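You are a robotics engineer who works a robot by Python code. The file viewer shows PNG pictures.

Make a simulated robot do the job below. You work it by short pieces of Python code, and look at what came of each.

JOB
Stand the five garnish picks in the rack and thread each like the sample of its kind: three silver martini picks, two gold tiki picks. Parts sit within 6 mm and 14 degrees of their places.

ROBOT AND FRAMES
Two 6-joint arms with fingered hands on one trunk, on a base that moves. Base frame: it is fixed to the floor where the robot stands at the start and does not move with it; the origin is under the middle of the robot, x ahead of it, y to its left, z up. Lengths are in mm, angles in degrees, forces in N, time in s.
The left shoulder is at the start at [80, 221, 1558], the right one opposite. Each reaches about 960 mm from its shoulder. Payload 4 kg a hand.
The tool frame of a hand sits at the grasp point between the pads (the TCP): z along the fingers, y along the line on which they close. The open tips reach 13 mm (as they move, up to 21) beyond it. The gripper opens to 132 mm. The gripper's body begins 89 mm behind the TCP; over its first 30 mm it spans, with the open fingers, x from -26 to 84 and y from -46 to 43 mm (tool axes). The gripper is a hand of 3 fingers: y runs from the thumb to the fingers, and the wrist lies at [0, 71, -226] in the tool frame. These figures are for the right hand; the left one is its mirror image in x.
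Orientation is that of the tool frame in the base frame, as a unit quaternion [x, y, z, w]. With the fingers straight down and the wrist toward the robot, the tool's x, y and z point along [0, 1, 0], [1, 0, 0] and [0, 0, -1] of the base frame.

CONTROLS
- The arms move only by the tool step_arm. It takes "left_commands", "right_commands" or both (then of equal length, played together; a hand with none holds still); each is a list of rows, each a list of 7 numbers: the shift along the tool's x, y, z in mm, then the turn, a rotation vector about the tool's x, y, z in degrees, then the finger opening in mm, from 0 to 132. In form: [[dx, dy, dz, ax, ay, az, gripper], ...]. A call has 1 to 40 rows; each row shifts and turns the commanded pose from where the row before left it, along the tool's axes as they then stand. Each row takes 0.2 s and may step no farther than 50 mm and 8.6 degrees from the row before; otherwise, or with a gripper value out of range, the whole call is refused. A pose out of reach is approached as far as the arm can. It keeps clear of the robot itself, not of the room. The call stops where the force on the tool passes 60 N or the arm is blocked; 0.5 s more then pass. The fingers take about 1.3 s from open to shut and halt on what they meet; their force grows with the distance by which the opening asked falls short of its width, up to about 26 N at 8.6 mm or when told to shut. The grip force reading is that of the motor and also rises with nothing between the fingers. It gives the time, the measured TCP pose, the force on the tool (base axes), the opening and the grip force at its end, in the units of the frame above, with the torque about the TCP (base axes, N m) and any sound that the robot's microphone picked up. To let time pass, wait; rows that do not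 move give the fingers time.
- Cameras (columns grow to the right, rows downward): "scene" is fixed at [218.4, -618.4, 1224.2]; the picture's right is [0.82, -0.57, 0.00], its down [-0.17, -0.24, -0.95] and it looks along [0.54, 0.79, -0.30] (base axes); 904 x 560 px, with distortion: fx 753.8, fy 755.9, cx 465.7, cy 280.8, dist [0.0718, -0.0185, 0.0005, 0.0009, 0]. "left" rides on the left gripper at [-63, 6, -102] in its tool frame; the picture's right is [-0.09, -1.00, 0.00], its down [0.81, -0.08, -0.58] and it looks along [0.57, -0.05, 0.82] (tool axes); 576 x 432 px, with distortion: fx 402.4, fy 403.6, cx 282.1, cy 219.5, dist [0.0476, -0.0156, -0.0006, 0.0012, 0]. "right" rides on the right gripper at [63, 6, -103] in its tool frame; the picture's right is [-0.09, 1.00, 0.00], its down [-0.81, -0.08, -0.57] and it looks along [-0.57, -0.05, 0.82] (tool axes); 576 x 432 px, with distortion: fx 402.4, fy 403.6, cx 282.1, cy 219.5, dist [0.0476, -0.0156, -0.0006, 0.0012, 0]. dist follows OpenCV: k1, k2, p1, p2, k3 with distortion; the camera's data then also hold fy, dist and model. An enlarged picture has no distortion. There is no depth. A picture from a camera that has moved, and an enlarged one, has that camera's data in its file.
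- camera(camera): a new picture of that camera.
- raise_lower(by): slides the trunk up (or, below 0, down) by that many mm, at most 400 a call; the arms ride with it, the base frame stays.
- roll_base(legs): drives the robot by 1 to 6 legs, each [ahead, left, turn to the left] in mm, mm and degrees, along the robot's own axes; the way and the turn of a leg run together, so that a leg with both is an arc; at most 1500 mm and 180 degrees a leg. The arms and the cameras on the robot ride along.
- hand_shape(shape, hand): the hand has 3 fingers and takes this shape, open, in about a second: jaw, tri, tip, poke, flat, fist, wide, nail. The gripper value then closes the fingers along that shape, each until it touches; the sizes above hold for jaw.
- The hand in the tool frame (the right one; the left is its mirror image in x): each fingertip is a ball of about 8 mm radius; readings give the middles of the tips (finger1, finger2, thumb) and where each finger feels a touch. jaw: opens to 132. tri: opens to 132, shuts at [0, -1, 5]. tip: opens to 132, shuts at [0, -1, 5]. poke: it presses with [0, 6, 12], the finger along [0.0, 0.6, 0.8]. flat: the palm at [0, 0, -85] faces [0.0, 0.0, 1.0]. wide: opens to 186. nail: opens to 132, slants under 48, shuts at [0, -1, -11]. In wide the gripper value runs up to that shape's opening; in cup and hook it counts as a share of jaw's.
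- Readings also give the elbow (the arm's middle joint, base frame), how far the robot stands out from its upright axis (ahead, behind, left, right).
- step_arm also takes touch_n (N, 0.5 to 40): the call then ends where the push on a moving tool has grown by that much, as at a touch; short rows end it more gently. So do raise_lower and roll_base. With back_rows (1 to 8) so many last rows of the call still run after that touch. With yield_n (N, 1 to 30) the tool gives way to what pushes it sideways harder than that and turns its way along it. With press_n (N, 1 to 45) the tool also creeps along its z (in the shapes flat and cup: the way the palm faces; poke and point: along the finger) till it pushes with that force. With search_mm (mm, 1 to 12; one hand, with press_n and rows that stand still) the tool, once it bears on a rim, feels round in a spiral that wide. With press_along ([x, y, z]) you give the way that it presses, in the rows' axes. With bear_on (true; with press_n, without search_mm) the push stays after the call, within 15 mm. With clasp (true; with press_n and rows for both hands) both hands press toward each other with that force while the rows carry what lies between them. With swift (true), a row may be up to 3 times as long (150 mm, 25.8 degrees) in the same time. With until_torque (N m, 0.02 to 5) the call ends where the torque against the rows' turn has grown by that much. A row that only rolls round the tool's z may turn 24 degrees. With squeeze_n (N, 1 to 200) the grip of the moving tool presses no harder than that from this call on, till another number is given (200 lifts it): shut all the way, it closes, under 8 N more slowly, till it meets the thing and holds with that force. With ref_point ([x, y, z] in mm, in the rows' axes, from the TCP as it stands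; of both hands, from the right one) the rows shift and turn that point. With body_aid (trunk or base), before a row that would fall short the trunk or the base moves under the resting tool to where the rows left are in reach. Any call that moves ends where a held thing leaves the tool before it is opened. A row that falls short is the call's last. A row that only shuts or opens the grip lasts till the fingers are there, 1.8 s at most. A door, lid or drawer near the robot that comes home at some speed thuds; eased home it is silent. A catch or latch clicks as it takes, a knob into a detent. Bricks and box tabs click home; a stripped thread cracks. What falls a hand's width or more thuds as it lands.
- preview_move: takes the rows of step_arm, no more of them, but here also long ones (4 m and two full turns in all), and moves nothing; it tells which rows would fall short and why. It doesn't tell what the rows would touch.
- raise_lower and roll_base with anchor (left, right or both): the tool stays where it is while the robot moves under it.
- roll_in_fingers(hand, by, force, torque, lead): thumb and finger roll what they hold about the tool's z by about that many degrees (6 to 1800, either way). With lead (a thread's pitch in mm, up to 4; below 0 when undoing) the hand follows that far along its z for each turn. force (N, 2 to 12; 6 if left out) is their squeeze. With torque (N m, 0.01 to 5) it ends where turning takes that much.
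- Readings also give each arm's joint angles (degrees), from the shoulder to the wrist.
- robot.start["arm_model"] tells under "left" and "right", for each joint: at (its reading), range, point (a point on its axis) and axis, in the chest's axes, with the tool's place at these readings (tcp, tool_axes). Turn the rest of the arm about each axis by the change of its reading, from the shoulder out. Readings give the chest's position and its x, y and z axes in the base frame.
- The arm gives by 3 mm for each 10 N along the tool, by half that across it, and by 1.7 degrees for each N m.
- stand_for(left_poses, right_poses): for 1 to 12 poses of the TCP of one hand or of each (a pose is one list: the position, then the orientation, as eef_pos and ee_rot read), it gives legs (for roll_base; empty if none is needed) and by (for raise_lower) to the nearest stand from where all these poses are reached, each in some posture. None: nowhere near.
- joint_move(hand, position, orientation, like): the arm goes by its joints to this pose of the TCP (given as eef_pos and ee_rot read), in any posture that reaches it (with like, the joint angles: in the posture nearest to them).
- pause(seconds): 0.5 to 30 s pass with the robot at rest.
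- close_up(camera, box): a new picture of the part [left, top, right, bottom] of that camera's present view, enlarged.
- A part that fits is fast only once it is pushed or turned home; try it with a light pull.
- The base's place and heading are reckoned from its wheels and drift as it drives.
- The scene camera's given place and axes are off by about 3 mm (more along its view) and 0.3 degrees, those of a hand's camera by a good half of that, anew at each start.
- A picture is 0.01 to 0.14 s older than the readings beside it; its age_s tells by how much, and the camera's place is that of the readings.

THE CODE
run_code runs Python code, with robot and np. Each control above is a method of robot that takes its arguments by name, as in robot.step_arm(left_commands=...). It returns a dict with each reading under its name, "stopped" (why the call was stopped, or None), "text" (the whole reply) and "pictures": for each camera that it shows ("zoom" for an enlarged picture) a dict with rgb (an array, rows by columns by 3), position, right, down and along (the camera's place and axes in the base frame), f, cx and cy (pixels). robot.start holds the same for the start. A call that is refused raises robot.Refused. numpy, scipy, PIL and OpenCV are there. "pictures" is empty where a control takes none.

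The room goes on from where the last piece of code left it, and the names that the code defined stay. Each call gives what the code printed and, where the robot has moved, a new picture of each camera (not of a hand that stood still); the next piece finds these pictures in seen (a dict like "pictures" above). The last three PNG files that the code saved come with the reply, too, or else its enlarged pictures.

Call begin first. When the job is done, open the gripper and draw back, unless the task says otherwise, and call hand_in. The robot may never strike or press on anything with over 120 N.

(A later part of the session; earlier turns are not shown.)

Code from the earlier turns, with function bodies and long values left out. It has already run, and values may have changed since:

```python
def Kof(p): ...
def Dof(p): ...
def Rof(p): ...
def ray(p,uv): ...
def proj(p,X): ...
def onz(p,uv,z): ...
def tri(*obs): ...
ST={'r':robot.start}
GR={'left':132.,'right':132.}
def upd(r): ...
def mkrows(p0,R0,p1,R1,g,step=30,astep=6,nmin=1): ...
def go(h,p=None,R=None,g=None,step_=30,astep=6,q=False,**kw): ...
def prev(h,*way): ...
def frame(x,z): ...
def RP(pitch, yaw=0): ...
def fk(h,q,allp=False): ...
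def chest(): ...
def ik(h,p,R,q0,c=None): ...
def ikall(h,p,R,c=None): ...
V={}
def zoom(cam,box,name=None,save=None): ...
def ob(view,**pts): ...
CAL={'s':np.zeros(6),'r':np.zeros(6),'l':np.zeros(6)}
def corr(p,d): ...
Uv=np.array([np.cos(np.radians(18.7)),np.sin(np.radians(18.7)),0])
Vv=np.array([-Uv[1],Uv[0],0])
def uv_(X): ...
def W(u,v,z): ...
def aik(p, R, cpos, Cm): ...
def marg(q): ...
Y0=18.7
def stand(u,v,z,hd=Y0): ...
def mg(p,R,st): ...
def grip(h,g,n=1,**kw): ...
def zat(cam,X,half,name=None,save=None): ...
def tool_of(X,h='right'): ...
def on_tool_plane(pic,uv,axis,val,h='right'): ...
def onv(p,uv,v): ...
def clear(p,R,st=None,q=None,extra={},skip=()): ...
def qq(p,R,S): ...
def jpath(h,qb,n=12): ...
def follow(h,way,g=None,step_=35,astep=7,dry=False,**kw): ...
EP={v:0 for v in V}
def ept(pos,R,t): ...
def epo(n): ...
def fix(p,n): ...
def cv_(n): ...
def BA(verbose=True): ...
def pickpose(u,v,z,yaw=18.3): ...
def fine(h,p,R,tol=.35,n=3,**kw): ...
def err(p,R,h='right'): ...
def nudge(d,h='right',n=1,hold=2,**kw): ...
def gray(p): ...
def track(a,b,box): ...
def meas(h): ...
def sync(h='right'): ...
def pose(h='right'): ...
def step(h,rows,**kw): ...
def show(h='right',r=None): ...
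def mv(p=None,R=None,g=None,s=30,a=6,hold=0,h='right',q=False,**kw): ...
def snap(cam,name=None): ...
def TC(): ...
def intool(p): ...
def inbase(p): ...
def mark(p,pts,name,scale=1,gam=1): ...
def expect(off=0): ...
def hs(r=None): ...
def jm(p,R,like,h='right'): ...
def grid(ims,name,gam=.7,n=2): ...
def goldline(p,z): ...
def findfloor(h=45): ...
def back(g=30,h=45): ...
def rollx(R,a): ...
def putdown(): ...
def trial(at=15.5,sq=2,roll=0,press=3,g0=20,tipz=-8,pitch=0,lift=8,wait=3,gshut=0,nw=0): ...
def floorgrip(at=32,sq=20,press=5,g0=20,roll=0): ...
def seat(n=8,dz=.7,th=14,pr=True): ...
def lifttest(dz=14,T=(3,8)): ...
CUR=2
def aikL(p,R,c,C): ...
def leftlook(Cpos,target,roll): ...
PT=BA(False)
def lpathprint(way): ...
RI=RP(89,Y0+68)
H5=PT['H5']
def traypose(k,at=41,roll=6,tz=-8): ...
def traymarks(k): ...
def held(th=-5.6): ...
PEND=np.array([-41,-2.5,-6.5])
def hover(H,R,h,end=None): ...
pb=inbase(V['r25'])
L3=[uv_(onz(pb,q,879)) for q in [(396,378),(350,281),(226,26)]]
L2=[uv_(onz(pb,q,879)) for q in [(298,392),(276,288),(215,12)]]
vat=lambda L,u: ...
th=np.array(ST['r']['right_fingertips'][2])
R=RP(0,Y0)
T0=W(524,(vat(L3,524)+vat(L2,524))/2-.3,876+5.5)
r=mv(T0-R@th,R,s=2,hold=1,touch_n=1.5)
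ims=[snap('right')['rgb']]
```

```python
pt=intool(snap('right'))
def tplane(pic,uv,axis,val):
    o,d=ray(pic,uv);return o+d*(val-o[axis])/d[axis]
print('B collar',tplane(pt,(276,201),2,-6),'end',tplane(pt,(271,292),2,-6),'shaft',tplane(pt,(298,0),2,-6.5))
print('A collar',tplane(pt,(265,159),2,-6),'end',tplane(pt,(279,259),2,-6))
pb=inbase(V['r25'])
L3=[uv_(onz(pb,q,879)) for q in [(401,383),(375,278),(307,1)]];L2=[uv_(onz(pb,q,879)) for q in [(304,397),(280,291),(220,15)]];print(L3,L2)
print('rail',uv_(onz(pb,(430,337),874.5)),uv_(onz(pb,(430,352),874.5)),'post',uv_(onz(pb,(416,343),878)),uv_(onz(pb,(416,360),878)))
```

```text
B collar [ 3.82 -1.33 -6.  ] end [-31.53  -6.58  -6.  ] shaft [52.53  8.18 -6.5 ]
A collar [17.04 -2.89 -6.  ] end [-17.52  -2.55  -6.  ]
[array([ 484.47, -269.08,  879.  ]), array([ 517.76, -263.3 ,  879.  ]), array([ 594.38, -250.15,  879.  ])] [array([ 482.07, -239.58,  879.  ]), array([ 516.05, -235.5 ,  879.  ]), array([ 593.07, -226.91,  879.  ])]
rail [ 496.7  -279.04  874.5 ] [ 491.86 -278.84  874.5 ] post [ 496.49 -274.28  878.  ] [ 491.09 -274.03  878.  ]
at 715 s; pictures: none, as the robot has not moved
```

```python
def push(u,v0,v1,zc=881.5):
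    grip('right',40,4);th=np.array(ST['r']['right_fingertips'][2]);R=RP(0,Y0);T0=W(u,v0,zc)
    mv(T0+[0,0,18]-R@th,R,hold=1,q=True);r=mv(T0-R@th,R,s=2.5,hold=1,touch_n=1.5,q=True)
    if not r['stopped']: mv(pose()[0]+Vv*(v1-v0),s=1.5,hold=1,touch_n=2,q=True);mv(pose()[0]-Vv*1.5*np.sign(v1-v0),q=True)
    mv(pose()[0]+[0,0,25],s=8,q=True)
def traylook(v=-245,name='r25'):
    mv(W(545,v,935),RP(22,Y0),g=90,hold=4);zat('right',W(537,v+5,879),62,name,'b.png');EP[name]=CUR;return inbase(V[name])
push(526,-250,-266);pb=traylook(-255)
```

```text
w 39.8 gf 0.0 tips [[11.9, 26.9, 5.0], [-11.8, 27.7, 4.9], [-0.1, -29.9, 4.1]] {} None
t 726.7 uvz [ 545.12 -255.17  934.72] read- [ 0.18 -0.25 -0.42] 0.3deg F [0.36, 0.43, -0.08] w 89.6 gf 0.1 J [-23.  -8. 133.  28. -89. 115.]  []
at 727 s; pictures: scene, right, b.png
```

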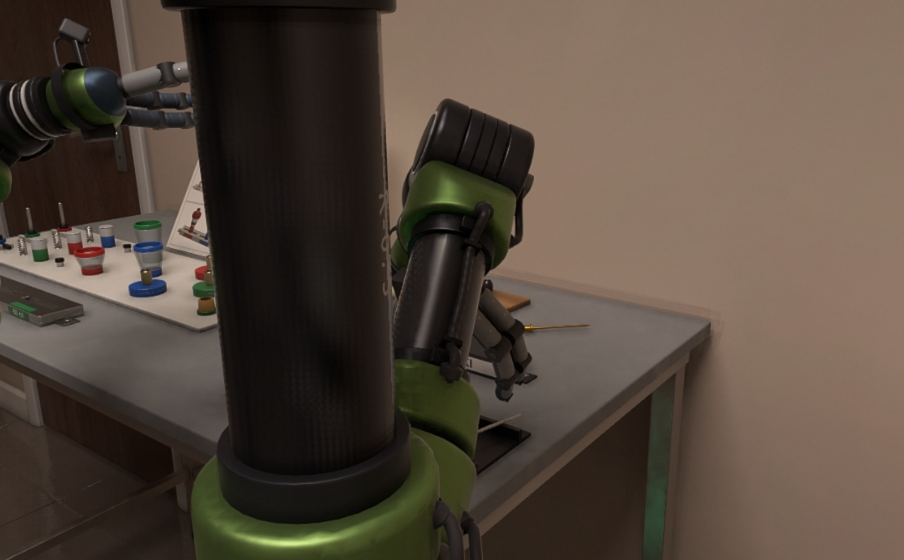

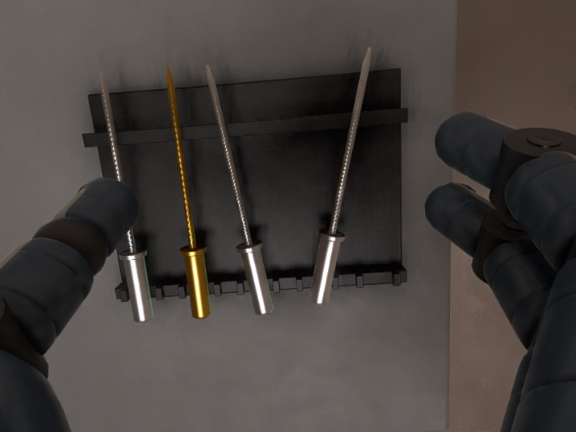

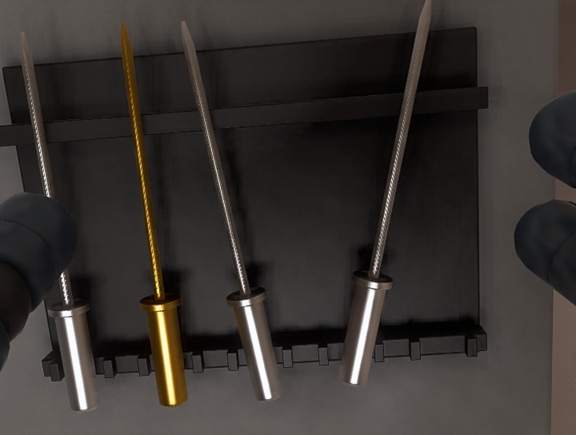

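```python
def Bpose(collar,tip,roll=5,tz=-7.8,cx=3.8,ZT=876.0):
    d=np.array(tip)-collar;yaw=np.degrees(np.arctan2(d[1],d[0]));R=rollx(RP(0,Y0+yaw+10),roll)
    return W(collar[0],collar[1],ZT)-R@[cx,-.8,tz],R
L3=[uv_(onz(pb,q,879)) for q in [(353,381),(373,275),(429,0)]];print(L3)
pg,Rg=Bpose(L3[1],L3[2])
upd(robot.hand_shape(shape='nail',hand='right'));grip('right',19,3)
mv(pg+[0,0,18],Rg,s=15,hold=1);r=mv(pg,Rg,s=3,hold=2,touch_n=2);ims=[snap('right')['rgb']]
if not r['stopped']:
    r=step('right',[[0,0,0,0,0,0,0]]*6,squeeze_n=20);hs();ims.append(snap('right')['rgb'])
    ok=seat(th=14);print(ok);ims.append(snap('right')['rgb'])
    if ok:
        for i in range(3):
            r=mv(pose()[0]+[0,0,1.5],s=1.5,hold=6,q=True);hs()
            if r['stopped']: break
        ims.append(snap('right')['rgb'])
grid(ims,'a.png')
```

```text
[array([ 486.05, -265.68,  879.  ]), array([ 518.84, -273.59,  879.  ]), array([ 592.27, -292.4 ,  879.  ])]
w 19.0 gf 0.0 tips [[12.4, 17.4, -11.2], [-12.1, 16.8, -10.5], [-0.4, -17.6, -11.7]] {} None
t 732.0 uvz [ 514.97 -273.12  886.74] read- [-0.11  0.45  0.86] 0.1deg F [0.7, -0.5, -0.2] w 19.0 gf 0.1 J [-14.  -6. 124.  42. -97. 123.]  []
t 734.2 uvz [ 515.02 -273.14  871.2 ] read- [0. 0. 0.] 0.0deg F [0.48, 0.45, 1.13] w 19.2 gf 0.0 J [-14.  -7. 122.  42. -95. 121.] STOP stopped in row 9 (right hand): the force on the tool changed by as much as was asked; the commanded pose now lies on the row's line, as far along as the tool got []
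at 734 s; pictures: scene, right, a.png
```

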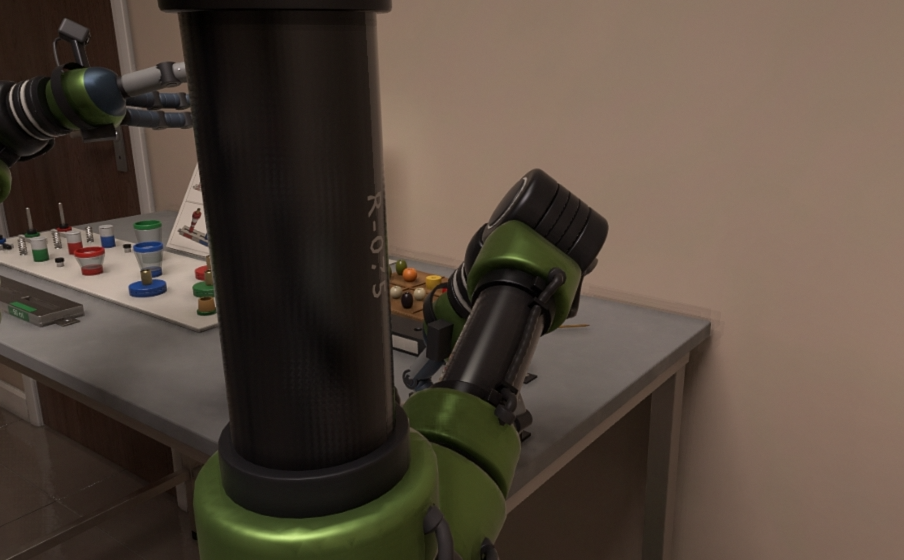

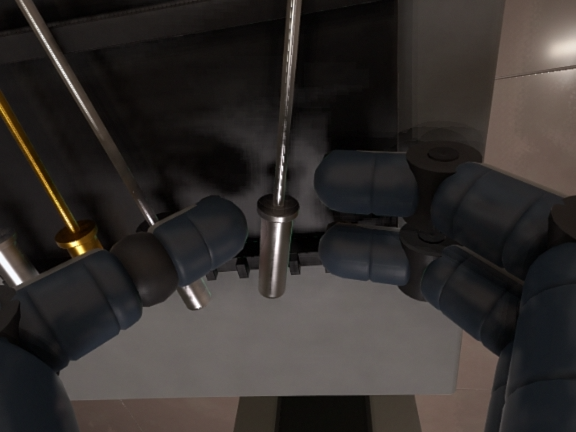

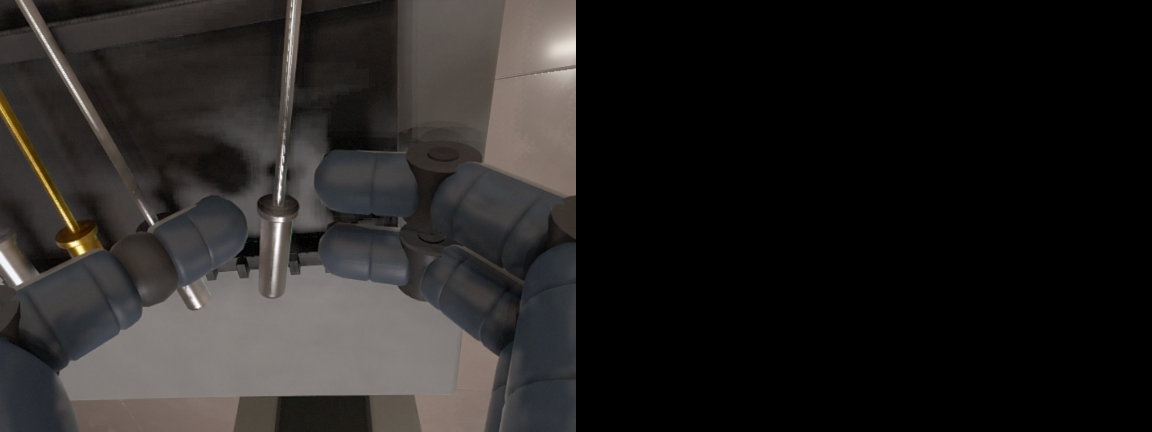

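```python
hs();print(uv_(pg),ST['r']['right_torque'])
pg,Rg=Bpose(L3[1],L3[2],roll=1,tz=-7.3);print(uv_(pg))
mv(pg+[0,0,4],Rg,hold=2);r=mv(pg,Rg,s=1,hold=3,touch_n=2);hs()
```

```text
w 19.2 gf 0.0 tips [[12.4, 17.4, -11.2], [-12.1, 16.8, -10.5], [-0.4, -17.6, -11.7]] touch [None, [-17.2, 27.7, -8.2], None] F [0.48, 0.45, 1.13] stopped in row 9 (right hand): the force on the tool changed by as much as was asked; the commanded pose now lies on the row's line, as far along as the tool got
[ 515.04 -273.42  868.16] [-0.02, -0.01, 0.0]
[ 515.   -273.97  868.69]
t 735.1 uvz [ 515.21 -274.14  872.39] read- [ 1.16 -0.94 -1.69] 0.3deg F [-0.25, 0.03, 0.0] w 19.2 gf 0.0 J [-16.  -6. 122.  38. -97. 123.]  []
t 736.7 uvz [ 515.03 -273.97  868.49] read- [ 0.14  0.03 -1.09] 0.3deg F [0.5, 0.3, 1.0] w 19.2 gf 0.0 J [-16.  -6. 122.  38. -96. 123.]  []
w 19.2 gf 0.0 tips [[12.4, 17.4, -11.2], [-11.4, 18.6, -10.7], [-0.4, -17.6, -11.7]] touch [None, [-15.7, 27.1, -7.0], None] F [0.5, 0.3, 1.0]
at 737 s; pictures: scene, right
```

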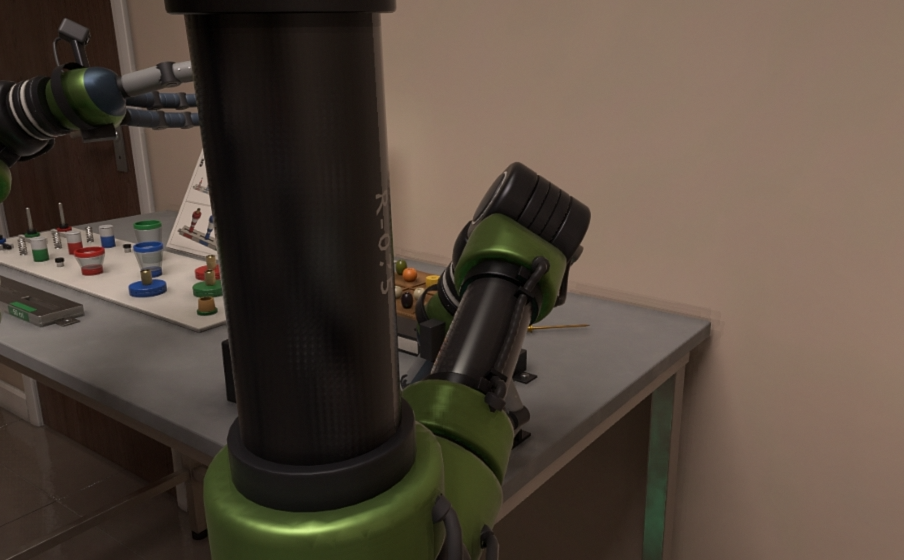

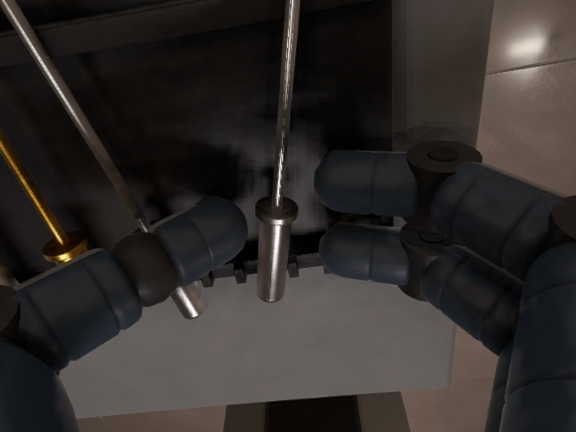

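```python
r=step('right',[[0,0,0,0,0,0,0]]*6,squeeze_n=20);hs();ims=[snap('right')['rgb']]
r=mv(pose()[0]+Uv*3,s=1.5,hold=3,q=True);hs()
ok=seat(th=14);print(ok);ims.append(snap('right')['rgb'])
if ok:
    for i in range(3):
        r=mv(pose()[0]+[0,0,1.5],s=1.5,hold=6,q=True);hs()
        if r['stopped']: break
    ims.append(snap('right')['rgb'])
grid(ims,'a.png')
```

```text
w 3.4 gf 19.8 tips [[12.0, 8.9, -11.5], [-11.9, 6.7, -10.0], [-0.4, -8.3, -14.3]] touch [[13.0, 4.0, -7.9], [-7.7, 2.3, -6.7], [-0.6, -3.9, -8.6]] F [0.75, -0.05, 2.05] 
w 3.1 gf 19.9 tips [[12.0, 8.2, -12.2], [-11.9, 6.7, -10.0], [-0.5, -8.4, -14.2]] touch [[11.1, 2.4, -6.2], [-9.0, 2.1, -7.9], [-0.1, -3.9, -10.3]] F [-0.94, 0.03, 4.47] 
True
w 1.7 gf 13.9 tips [[12.0, 8.2, -12.2], [-11.9, 6.7, -10.0], [-0.5, -8.4, -14.2]] touch [[12.2, 2.9, -6.4], [-8.0, 1.5, -5.2], [0.9, -3.1, -10.5]] F [-0.51, 0.07, 2.26] 
w 1.3 gf 14.3 tips [[12.0, 8.2, -12.2], [-11.9, 6.7, -10.0], [0.4, -9.1, -13.2]] touch [[13.9, 2.9, -4.2], [-7.0, 2.5, -4.6], [0.4, -3.7, -9.4]] F [0.01, -0.02, 0.05] 
w 1.3 gf 14.1 tips [[12.0, 8.2, -12.2], [-11.9, 6.7, -10.0], [0.4, -9.1, -13.2]] touch [[14.1, 3.1, -5.6], [-6.7, 1.9, -4.2], [-0.1, -4.3, -8.9]] F [-0.07, 0.01, -0.18]
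at 745 s; pictures: scene, right, a.png
```

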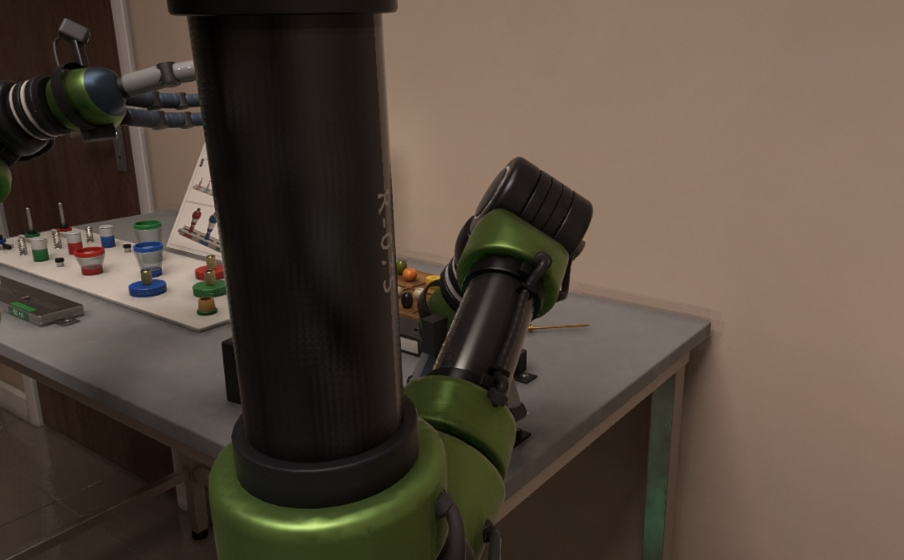

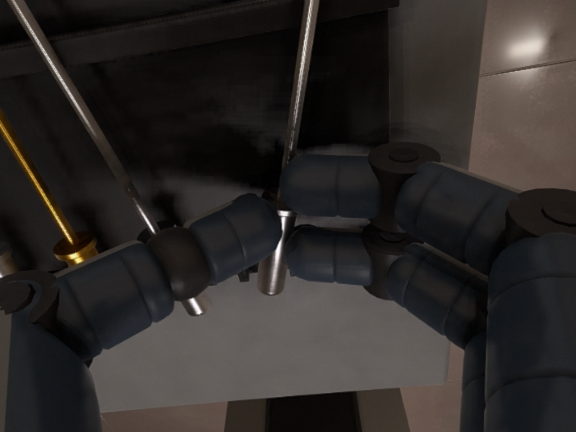

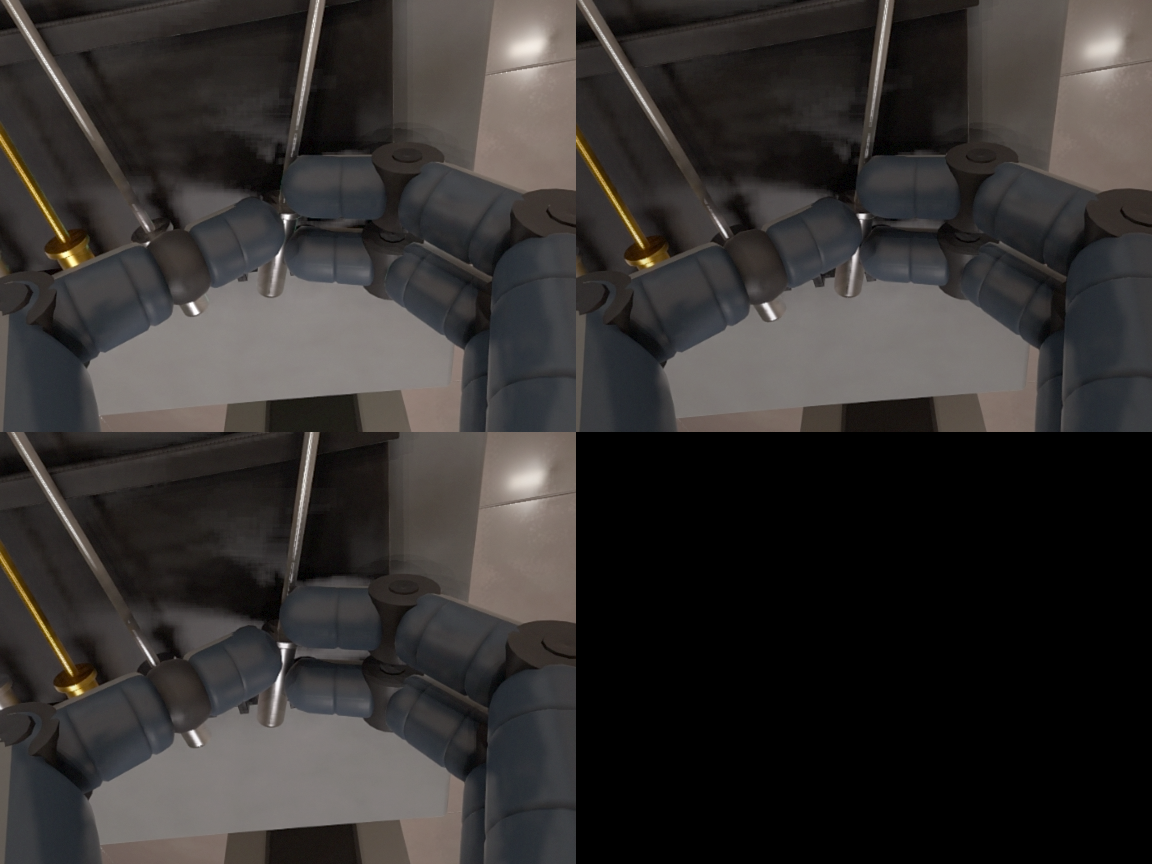

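```python
r=mv(pose()[0]+[0,0,3],s=1.5,hold=1,q=True);hs()
bx=[220,200,340,320];z0=zoom('right',bx)
upd(robot.pause(seconds=8));hs();z1=zoom('right',bx)
print(z0['rgb'].shape,z0['f']);grid([z0['rgb'],z1['rgb']],'a.png')
```

```text
w 1.3 gf 13.9 tips [[12.0, 8.2, -12.2], [-11.9, 6.7, -10.0], [0.4, -9.1, -13.2]] touch [[14.3, 3.7, -5.2], [-7.2, 1.9, -4.2], [-0.2, -4.5, -9.3]] F None 
w 1.3 gf 14.1 tips [[12.0, 8.2, -12.2], [-11.9, 6.7, -10.0], [0.4, -9.1, -13.2]] touch [[14.5, 2.5, -4.7], [-7.2, 2.4, -5.5], [0.5, -3.9, -8.5]] F [0.0, 0.03, -0.18] 
(435, 576, 3) 1465.8
at 754 s; pictures: scene, a.png
```

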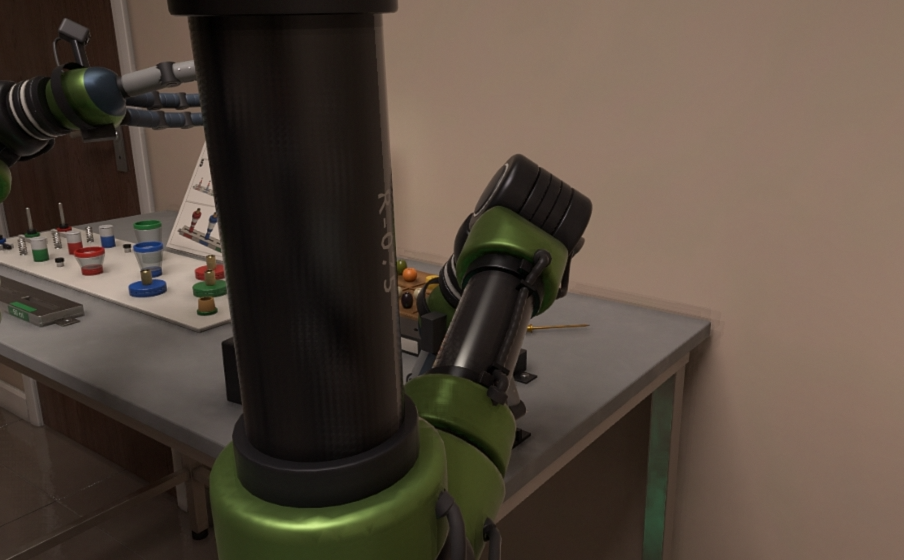

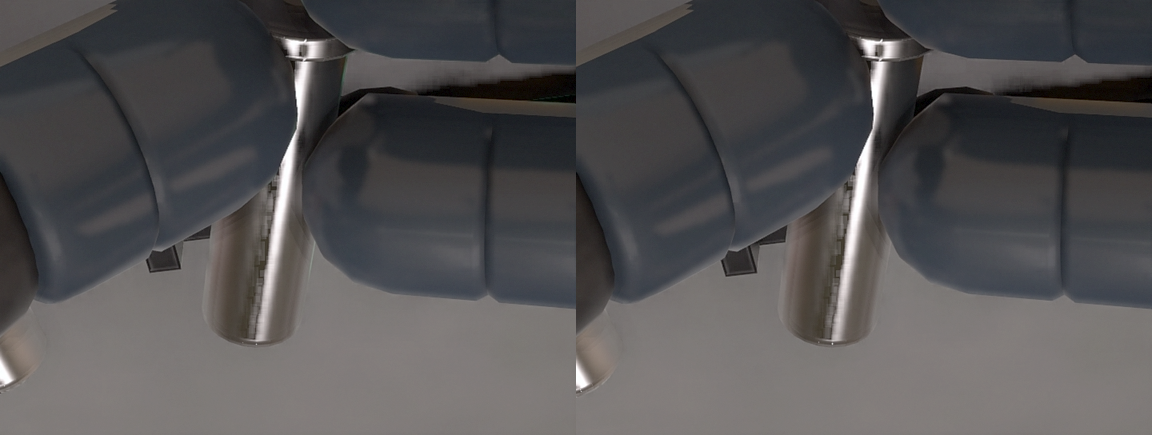

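```python
PEND=tplane(pt,(271.5,288),2,-5.5);PS=tplane(pt,(312,0),2,-6.5);PD=(PS-PEND)/np.linalg.norm(PS-PEND);print(PEND,PD)
def upright(d,yaw,tilt=0):
    A=frame(d,np.array([0,0,1.])-d*d[2]);return RP(90-tilt,Y0+yaw)@A.T
RI=upright(PD,68,1)
def held():
    t=ST['r'].get('right_touch');return bool(t) and all(x is not None for x in t) and ST['r']['right_grasp_force']>10
Pn,Rn=pose()
way=[(Pn+[0,0,25],Rn),(W(580,-250,930),RP(22,Y0+10)),(W(660,-215,945),RP(58,Y0+40)),(hover(H5,RI,22),RI)]
def lookH(H):
    zat('right',H+[0,0,8],26,'r23','a.png');zat('left',H+[0,0,55],72,'l3','b.png');zat('left',H+[0,0,8],30,'l4','c.png');snap('right','r24')
if follow('right',way+[(hover(H5,RI,-10),RI)],dry=True):
    follow('right',way,step_=25,astep=6);hs()
    if held():
        mv(hover(H5,RI,9),RI,s=7,hold=1);hs();lookH(H5)
```

```text
[-30.21  -6.28  -5.5 ] [ 0.98  0.21 -0.01]
20 every row is in reach
t 759.2 uvz [ 698.31 -183.58  940.2 ] read- [0. 0. 0.] 0.0deg F [0.7, -0.3, -0.2] w 0.0 gf 14.8 J [  -2.   16.   74.   81. -104.  -11.] STOP stopped in row 22 (right hand): the held thing left the tool; the commanded pose is now the measured one []
w 0.0 gf 14.8 tips [[11.7, 2.9, -13.0], [-11.4, 0.5, -14.0], [-0.6, -3.9, -14.4]] touch None F None stopped in row 22 (right hand): the held thing left the tool; the commanded pose is now the measured one
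at 759 s; pictures: scene, right
```

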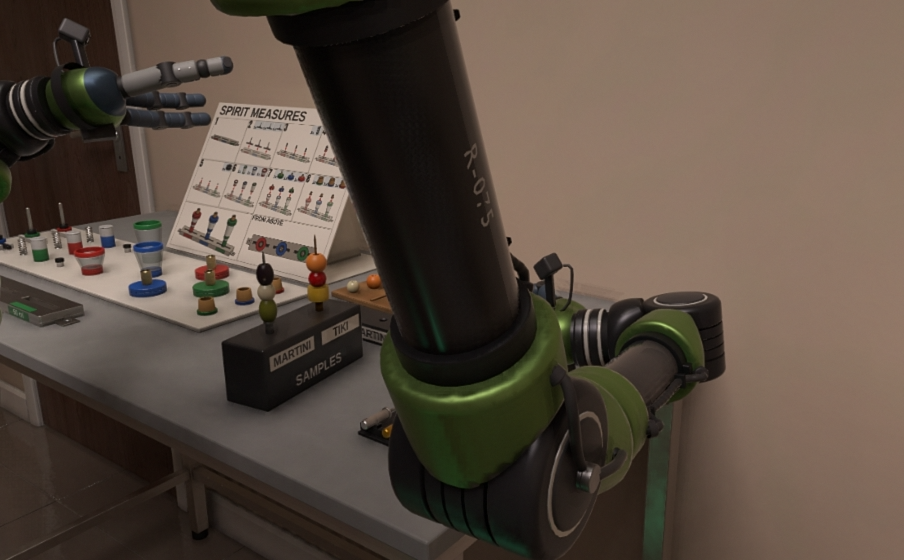

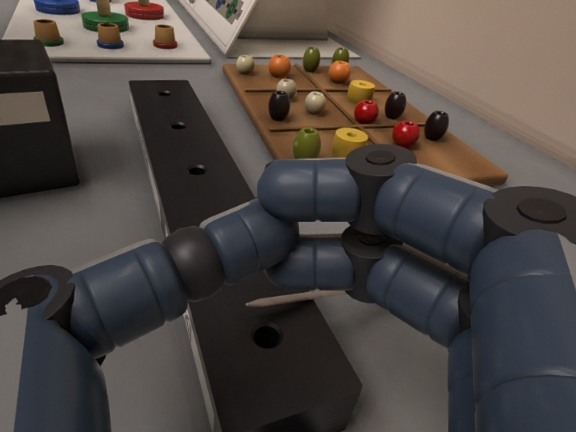

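```python
mv(pose()[0]+[0,0,50],s=15);step('right',[[0,0,0,0,0,0,110]]*2,squeeze_n=200)
follow('right',[(W(720,-190,1010),RP(60,Y0+35)),(W(770,-170,1000),RP(35,Y0-5))]);mv(hold=2);p=snap('right','r26')
```

```text
t 760.7 uvz [ 698.17 -183.74  989.84] read- [-0.21 -0.25 -0.54] 0.1deg F [-0.6, -0.1, 0.0] w 0.0 gf 20.0 J [  -2.   15.   83.   83. -105.   -2.]  []
t 765.8 uvz [ 769.86 -169.34 1000.72] read- [-0.21  0.99  1.08] 0.3deg F [0.5, -0.5, 0.0] w 109.9 gf 0.0 J [-26.  23. 102.  18. -76. 113.]  []
t 766.4 uvz [ 769.86 -169.34 1000.72] read- [0.01 1.02 0.98] 0.2deg F [-0.12, -0.13, 0.1] w 109.9 gf 0.1 J [-26.  23. 102.  19. -76. 113.]  []
at 766 s; pictures: scene, right
```

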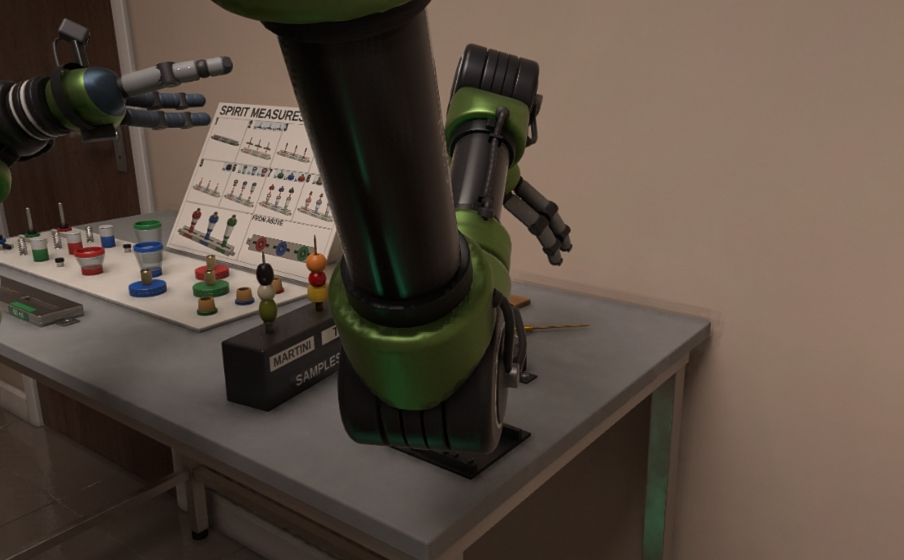

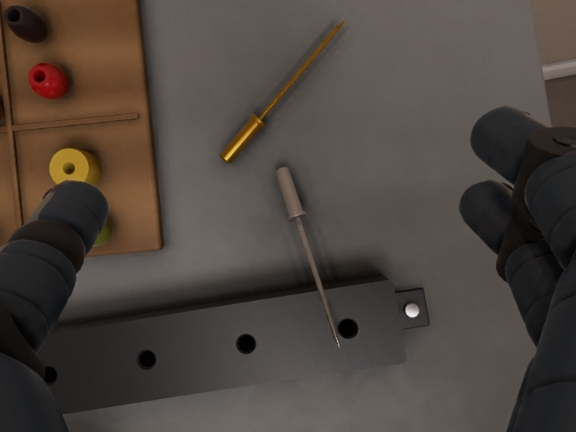

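```python
upd(robot.hand_shape(shape='jaw',hand='right'));mv(W(600,-240,960),RP(20,Y0),g=40)
def shove(end,yaw,dist):
    grip('right',40,4);f1=np.array(ST['r']['right_fingertips'][0]);R=RP(0,Y0+yaw);d=R[:,0];T0=W(end[0],end[1],876.3)-d*11.5
    mv(T0+[0,0,22]-R@f1,R,hold=1,q=True);r=mv(T0-R@f1,R,s=3,hold=1,touch_n=1.5,q=True)
    if not r['stopped']: mv(pose()[0]+d*(3.5+dist),s=1.5,hold=1,touch_n=2,q=True);mv(pose()[0]-d*3,q=True)
    mv(pose()[0]+[0,0,25],s=8,q=True)
shove((482,-239.3),6.5,6.5)
push(534,-221.5,-241.5);pb=traylook(-235)
```

```text
t 769.4 uvz [ 600.13 -240.78  960.44] read- [ 0.19 -1.17  0.66] 0.0deg F [-0.6, -0.6, -0.4] w 38.8 gf 0.0 J [-21.   4. 126.  30. -95. 117.]  []
w 39.5 gf 0.0 tips [[11.9, 28.5, 5.8], [-12.3, 28.2, 4.4], [-0.1, -29.6, 4.5]] {} None
w 39.3 gf 0.0 tips [[11.9, 28.5, 5.8], [-12.3, 28.2, 4.4], [-0.1, -29.6, 4.5]] {} None
t 789.2 uvz [ 544.48 -235.43  935.52] read- [-0.77 -0.65  0.78] 0.3deg F [-0.1, 0.02, 0.43] w 90.3 gf 0.1 J [-27.  -7. 132.  26. -87. 118.]  []
at 789 s; pictures: scene, right, b.png
```

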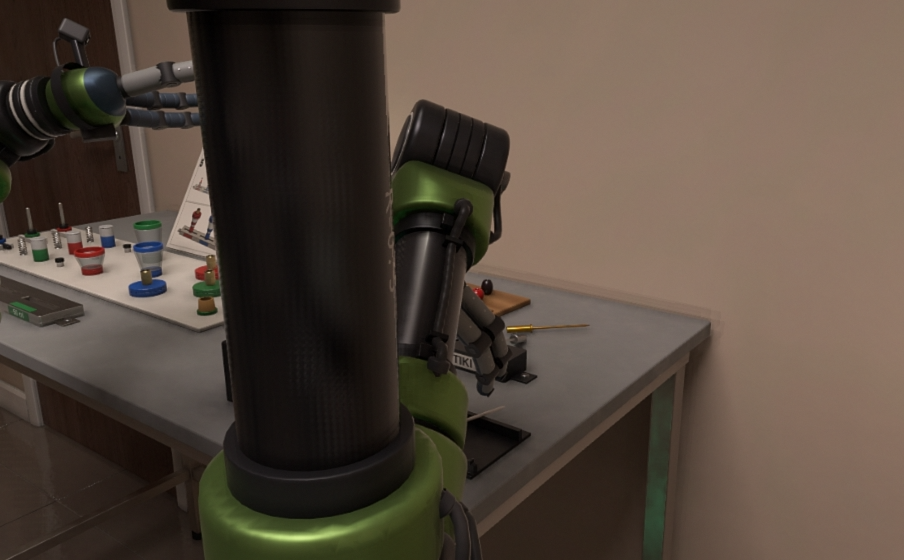

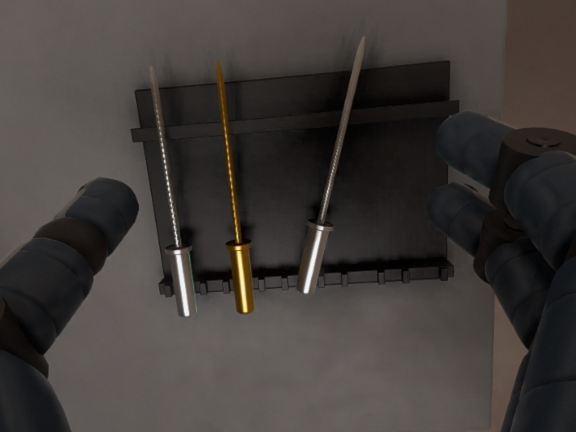

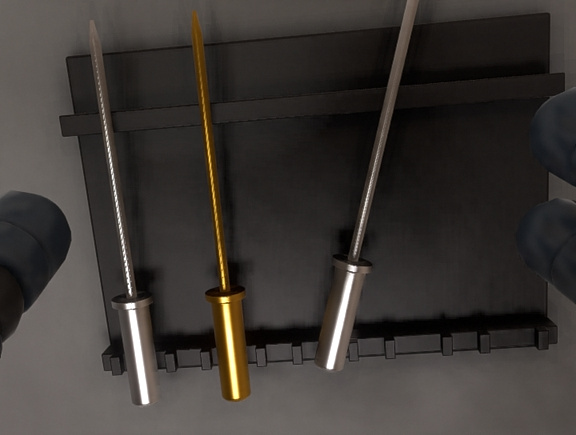

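```python
L2=[uv_(onz(pb,q,879)) for q in [(329,367),(354,261),(412,0)]];print(L2)
def Jpose(collar,tip,tz=3.3,cx=5,ZT=875.8,dy=8,pitch=0):
    d=np.array(tip)-collar;yaw=np.degrees(np.arctan2(d[1],d[0]));R=RP(pitch,Y0+yaw+dy)
    return W(collar[0],collar[1],ZT)-R@[cx,-.3,tz],R
def avg(n=4,rows=2):
    T=[];F=[]
    for i in range(n):
        r=step('right',[[0,0,0,0,0,0,GR['right']]]*rows);t=r.get('right_touch')
        if not t or r['stopped']: hs();return False
        T.append([x if x is not None else [np.nan]*3 for x in t]);F.append(r['right_mean force'])
    print('t',r['clock'],'w',r['right_gripper_width'],'gf',r['right_grasp_force'],'tips',r['right_fingertips'],'touch',np.round(np.mean(T,0),1).tolist(),'F',np.mean(F,0));return True
pg,Rg=Jpose(L2[1],L2[2])
mv(pg+[0,0,20],Rg,g=18,s=15,hold=4);r=mv(pg,Rg,s=3,hold=2,touch_n=2);hs();ims=[snap('right')['rgb']]
bx=[200,130,360,330]
if not r['stopped']:
    r=step('right',[[0,0,0,0,0,0,0]]*4,squeeze_n=8);hs();avg();ims.append(snap('right')['rgb'])
    r=mv(pose()[0]+[0,0,3],s=1,q=True);ims.append(snap('right')['rgb'])
    for i in range(4):
        if not avg(): break
    ims.append(snap('right')['rgb'])
grid(ims,'a.png')
```

```text
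[array([ 490.65, -239.62,  879.  ]), array([ 522.62, -249.2 ,  879.  ]), array([ 591.23, -268.82,  879.  ])]
t 791.3 uvz [ 517.71 -248.32  898.82] read- [ 0.14  0.72 -0.42] 0.1deg F [0.14, 0.29, -0.25] w 17.8 gf 0.0 J [-21.  -2. 124.  34. -97. 132.]  []
t 793.3 uvz [ 517.45 -248.82  879.11] read- [-0.99 -0.1   0.09] 0.1deg F [0.33, 0.64, 0.42] w 17.3 gf 0.0 J [-21.  -4. 122.  34. -94. 130.]  []
w 17.3 gf 0.0 tips [[11.9, 16.2, 5.0], [-12.4, 16.0, 5.1], [0.2, -17.8, 3.5]] touch [None, [-19.5, 17.4, 6.6], None] F [0.33, 0.64, 0.42] 
w 1.3 gf 8.1 tips [[11.8, 4.5, 3.1], [-11.7, 3.6, 4.5], [-0.3, -3.9, 0.9]] touch None F [0.18, 0.44, 0.47] 
w 0.0 gf 3.4 tips [[12.0, 5.2, 4.4], [-11.7, 5.5, 3.8], [0.4, -6.1, 3.6]] touch None F [-0.07, 0.25, -0.12] 
w 0.0 gf 3.4 tips [[12.0, 5.2, 4.4], [-11.7, 5.5, 3.8], [0.4, -6.1, 3.6]] touch None F [0.19, 0.16, -0.29]
at 797 s; pictures: scene, right, a.png
```

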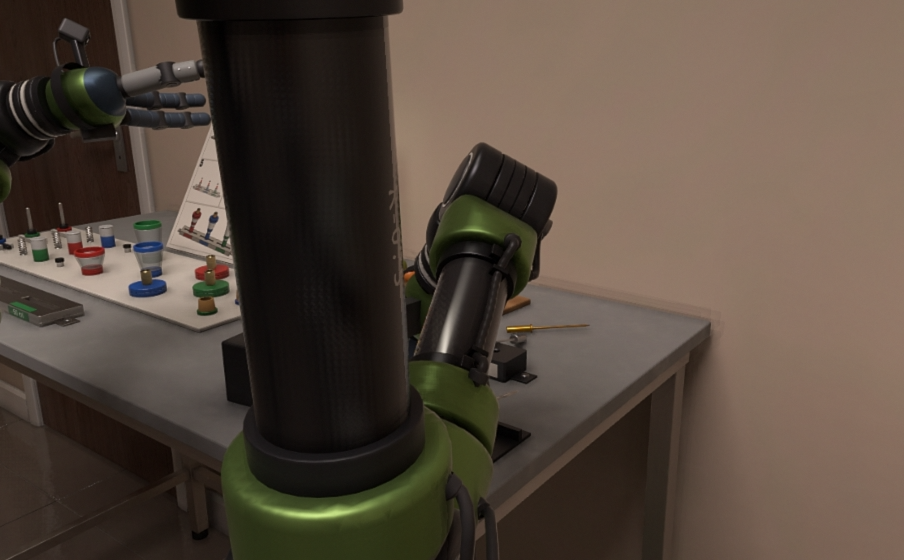

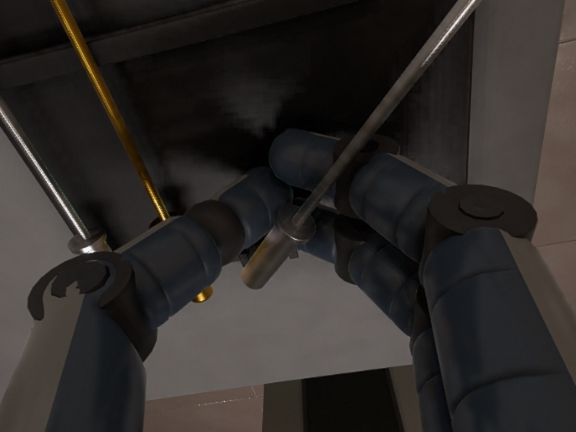

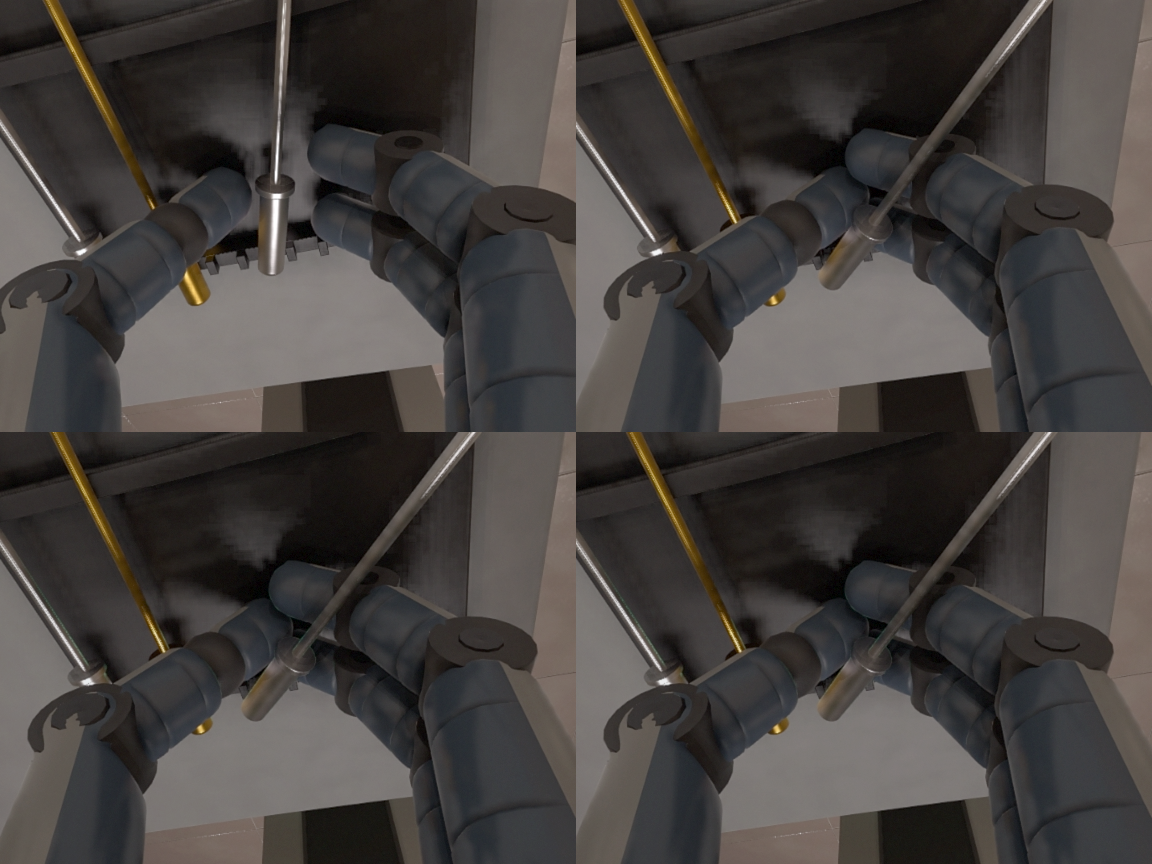

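```python
mv(pose()[0]+[0,0,25],s=5,q=True);mv(W(610,-235,925),s=8,hold=2)
zat('left',pose()[0]+[0,0,10],75,'l5','a.png');snap('right','r27');hs()
```

```text
t 801.7 uvz [ 609.96 -235.19  924.52] read- [-0.06 -0.28 -0.72] 0.0deg F [0.37, -0.04, -0.1] w 0.0 gf 3.7 J [ -18.   12.  111.   36. -100.  131.]  []
w 0.0 gf 3.7 tips [[12.0, 5.2, 4.4], [-11.7, 5.5, 3.8], [0.4, -6.1, 3.6]] touch None F [0.37, -0.04, -0.1]
at 802 s; pictures: scene, right, a.png
```

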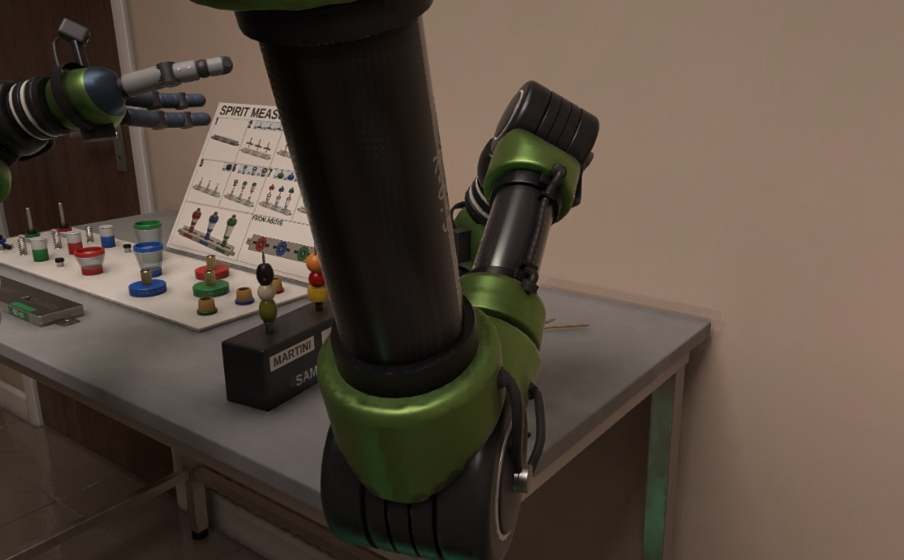

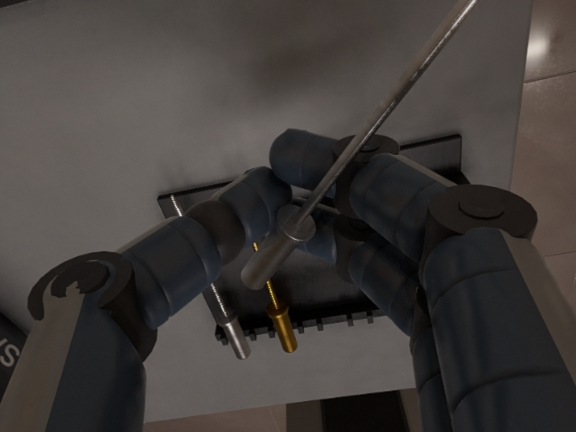

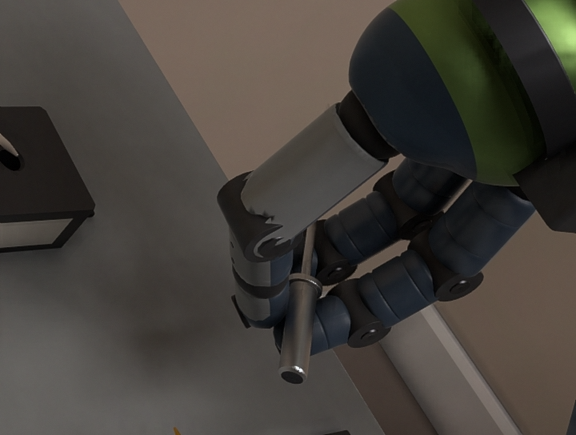

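```python
import inspect
snap('right','r30'); snap('left','l30'); snap('scene','s30')
grid([V['r30']['rgb'],V['l30']['rgb']],'a.png')
from PIL import Image
Image.fromarray(V['s30']['rgb']).save('b.png')
```

```text
Kof (p)
Dof (p)
Rof (p)
ray (p, uv)
proj (p, X)
onz (p, uv, z)
tri (*obs)
upd (r)
pose (h='right')
mkrows (p0, R0, p1, R1, g, step=30, astep=6, nmin=1)
show (h='right', r=None)
step (h, rows, **kw)
go (h, p=None, R=None, g=None, step_=30, astep=6, q=False, **kw)
prev (h, *way)
frame (x, z)
RP (pitch, yaw=0)
least_squares (fun, x0, jac='2-point', bounds=(-inf, inf), method='trf', ftol=1e-08, xtol=1e-08, gtol=1e-08, x_scale=None, loss='linear', f_scale=1.0, diff_step=None, tr_solver=None, tr_options=None, jac_sparsity=None, max_nfev=None, verbose=0, args=(), kwargs=None, callback=None, workers=None)
fk (h, q, allp=False)
chest ()
ik (h, p, R, q0, c=None)
ikall (h, p, R, c=None)
snap (cam, name=None)
zoom (cam, box, name=None, save=None)
ob (view, **pts)
corr (p, d)
cv_ (n)
BA (verbose=True)
uv_ (X)
W (u, v, z)
aik (p, R, cpos, Cm)
marg (q)
stand (u, v, z, hd=18.7)
mg (p, R, st)
grip (h, g, n=1, **kw)
zat (cam, X, half, name=None, save=None)
tool_of (X, h='right')
on_tool_plane (pic, uv, axis, val, h='right')
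onv (p, uv, v)
clear (p, R, st=None, q=None, extra={}, skip=())
qq (p, R, S)
jpath (h, qb, n=12)
follow (h, way, g=None, step_=35, astep=7, dry=False, **kw)
ept (pos, R, t)
epo (n)
fix (p, n)
pickpose (u, v, z, yaw=18.3)
fine (h, p, R, tol=0.35, n=3, **kw)
err (p, R, h='right')
nudge (d, h='right', n=1, hold=2, **kw)
gray (p)
track (a, b, box)
meas (h)
sync (h='right')
TC ()
intool (p)
inbase (p)
mark (p, pts, name, scale=1, gam=1)
expect (off=0)
hs (r=None)
jm (p, R, like, h='right')
grid (ims, name, gam=0.7, n=2)
goldline (p, z)
findfloor (h=45)
back (g=30, h=45)
rollx (R, a)
trial (at=15.5, sq=2, roll=0, press=3, g0=20, tipz=-8, pitch=0, lift=8, wait=3, gshut=0, nw=0)
putdown ()
floorgrip (at=32, sq=20, press=5, g0=20, roll=0)
seat (n=8, dz=0.7, th=14, pr=True)
lifttest (dz=14, T=(3, 8))
aikL (p, R, c, C)
leftlook (Cpos, target, roll)
lpathprint (way)
traypose (k, at=41, roll=6, tz=-8)
traymarks (k)
held ()
hover (H, R, h, end=None)
vat (L, u)
tplane (pic, uv, axis, val)
push (u, v0, v1, zc=881.5)
traylook (v=-245, name='r25')
Bpose (collar, tip, roll=5, tz=-7.8, cx=3.8, ZT=876.0)
upright (d, yaw, tilt=0)
lookH (H)
shove (end, yaw, dist)
Jpose (collar, tip, tz=3.3, cx=5, ZT=875.8, dy=8, pitch=0)
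avg (n=4, rows=2)
at 802 s; pictures: a.png, b.png
```

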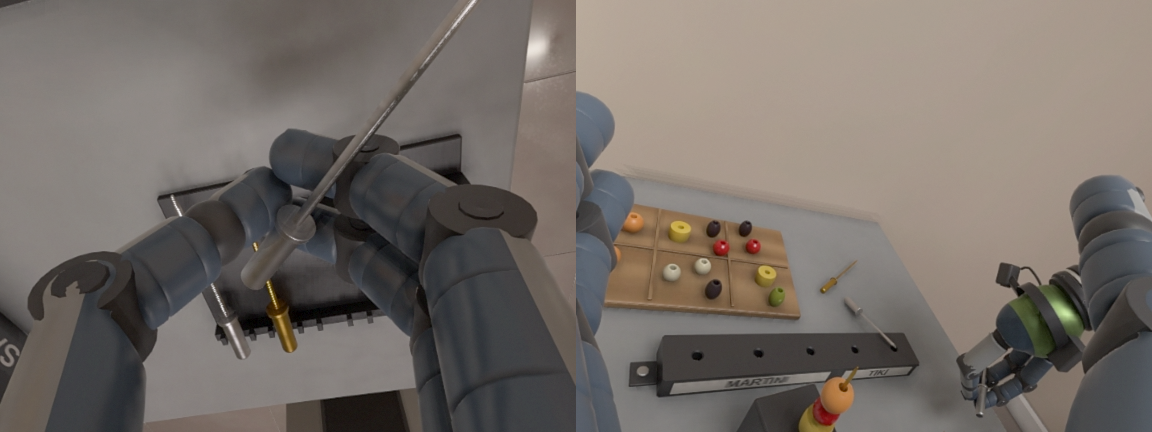

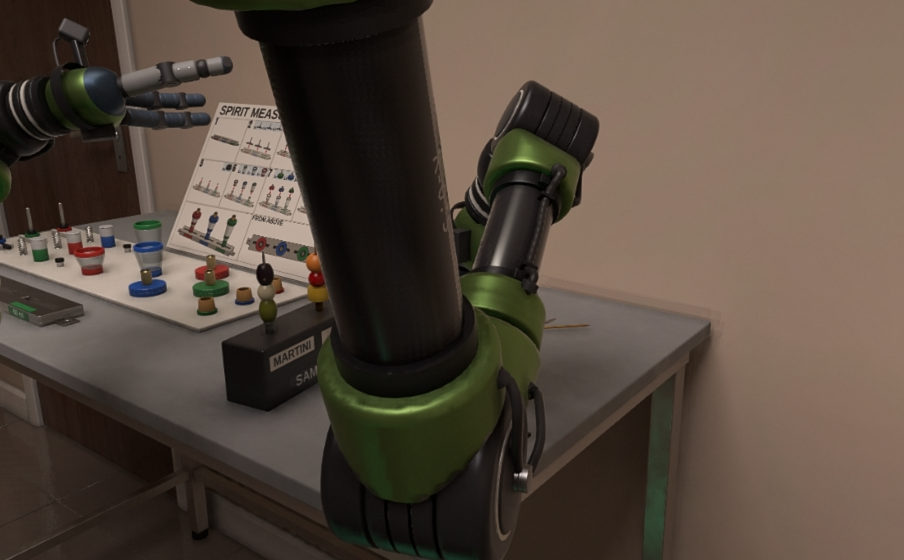

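```python
print(CAL)
for k in PT: print(k,np.round(uv_(PT[k]),1))
a=zoom('left',[20,190,380,430],'l31','a.png')
b=zoom('left',[350,330,470,425],'l32','b.png')
c=zoom('right',[180,120,420,320],'r31','c.png')
print(a['rgb'].shape,b['rgb'].shape,c['rgb'].shape)
```

```text
{'s': array([-0.16, -4.87,  4.62,  0.25, -0.15,  0.17]), 'r': array([-0.71, -1.86,  0.39, -0.01,  0.25,  0.13]), 'l': array([ 0., -0.,  0., -0., -0.,  0.])}
e0 [ 483.  -179.9  878.6]
e1 [ 482.1 -208.4  879. ]
e2 [ 482.3 -236.4  878.9]
e3 [ 482.3 -264.2  878.9]
e4 [ 481.9 -292.6  879.2]
t1 [ 593.6 -209.7  879.1]
t4 [ 593.8 -293.2  879. ]
G1 [909.9 146.1 894.9]
G2 [873.3 147.3 895.4]
O1 [889.5 110.2 891.5]
O2 [828.  131.  891.8]
P1 [885.   57.7 887.4]
P2 [815.5 -42.2 887.9]
B1 [895.5  15.6 893.7]
B2 [905.3 -29.7 893.9]
B3 [786.2  26.7 894. ]
C1 [861.2   9.  889.7]
C2 [870.8 -35.5 889.8]
W1 [793.9 142.2 888.5]
W2 [811.   69.7 888.5]
W3 [824.2  35.2 888.8]
G3 [777.3 -47.7 896.2]
H2 [697.2  -8.3 886.9]
H3 [696.9 -68.2 887.1]
H4 [ 696.5 -128.2  887.2]
H1 [697.5  51.6 886.3]
H5 [ 696.  -188.2  887.4]
cL [ 586.5 -169.2  867.9]
cR [ 585.8 -306.6  866.2]
rL [ 569.7 -168.4  878. ]
rR [ 568.9 -306.9  876.4]
(435, 576, 3) (435, 576, 3) (435, 576, 3)
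at 802 s; pictures: a.png, b.png, c.png
```

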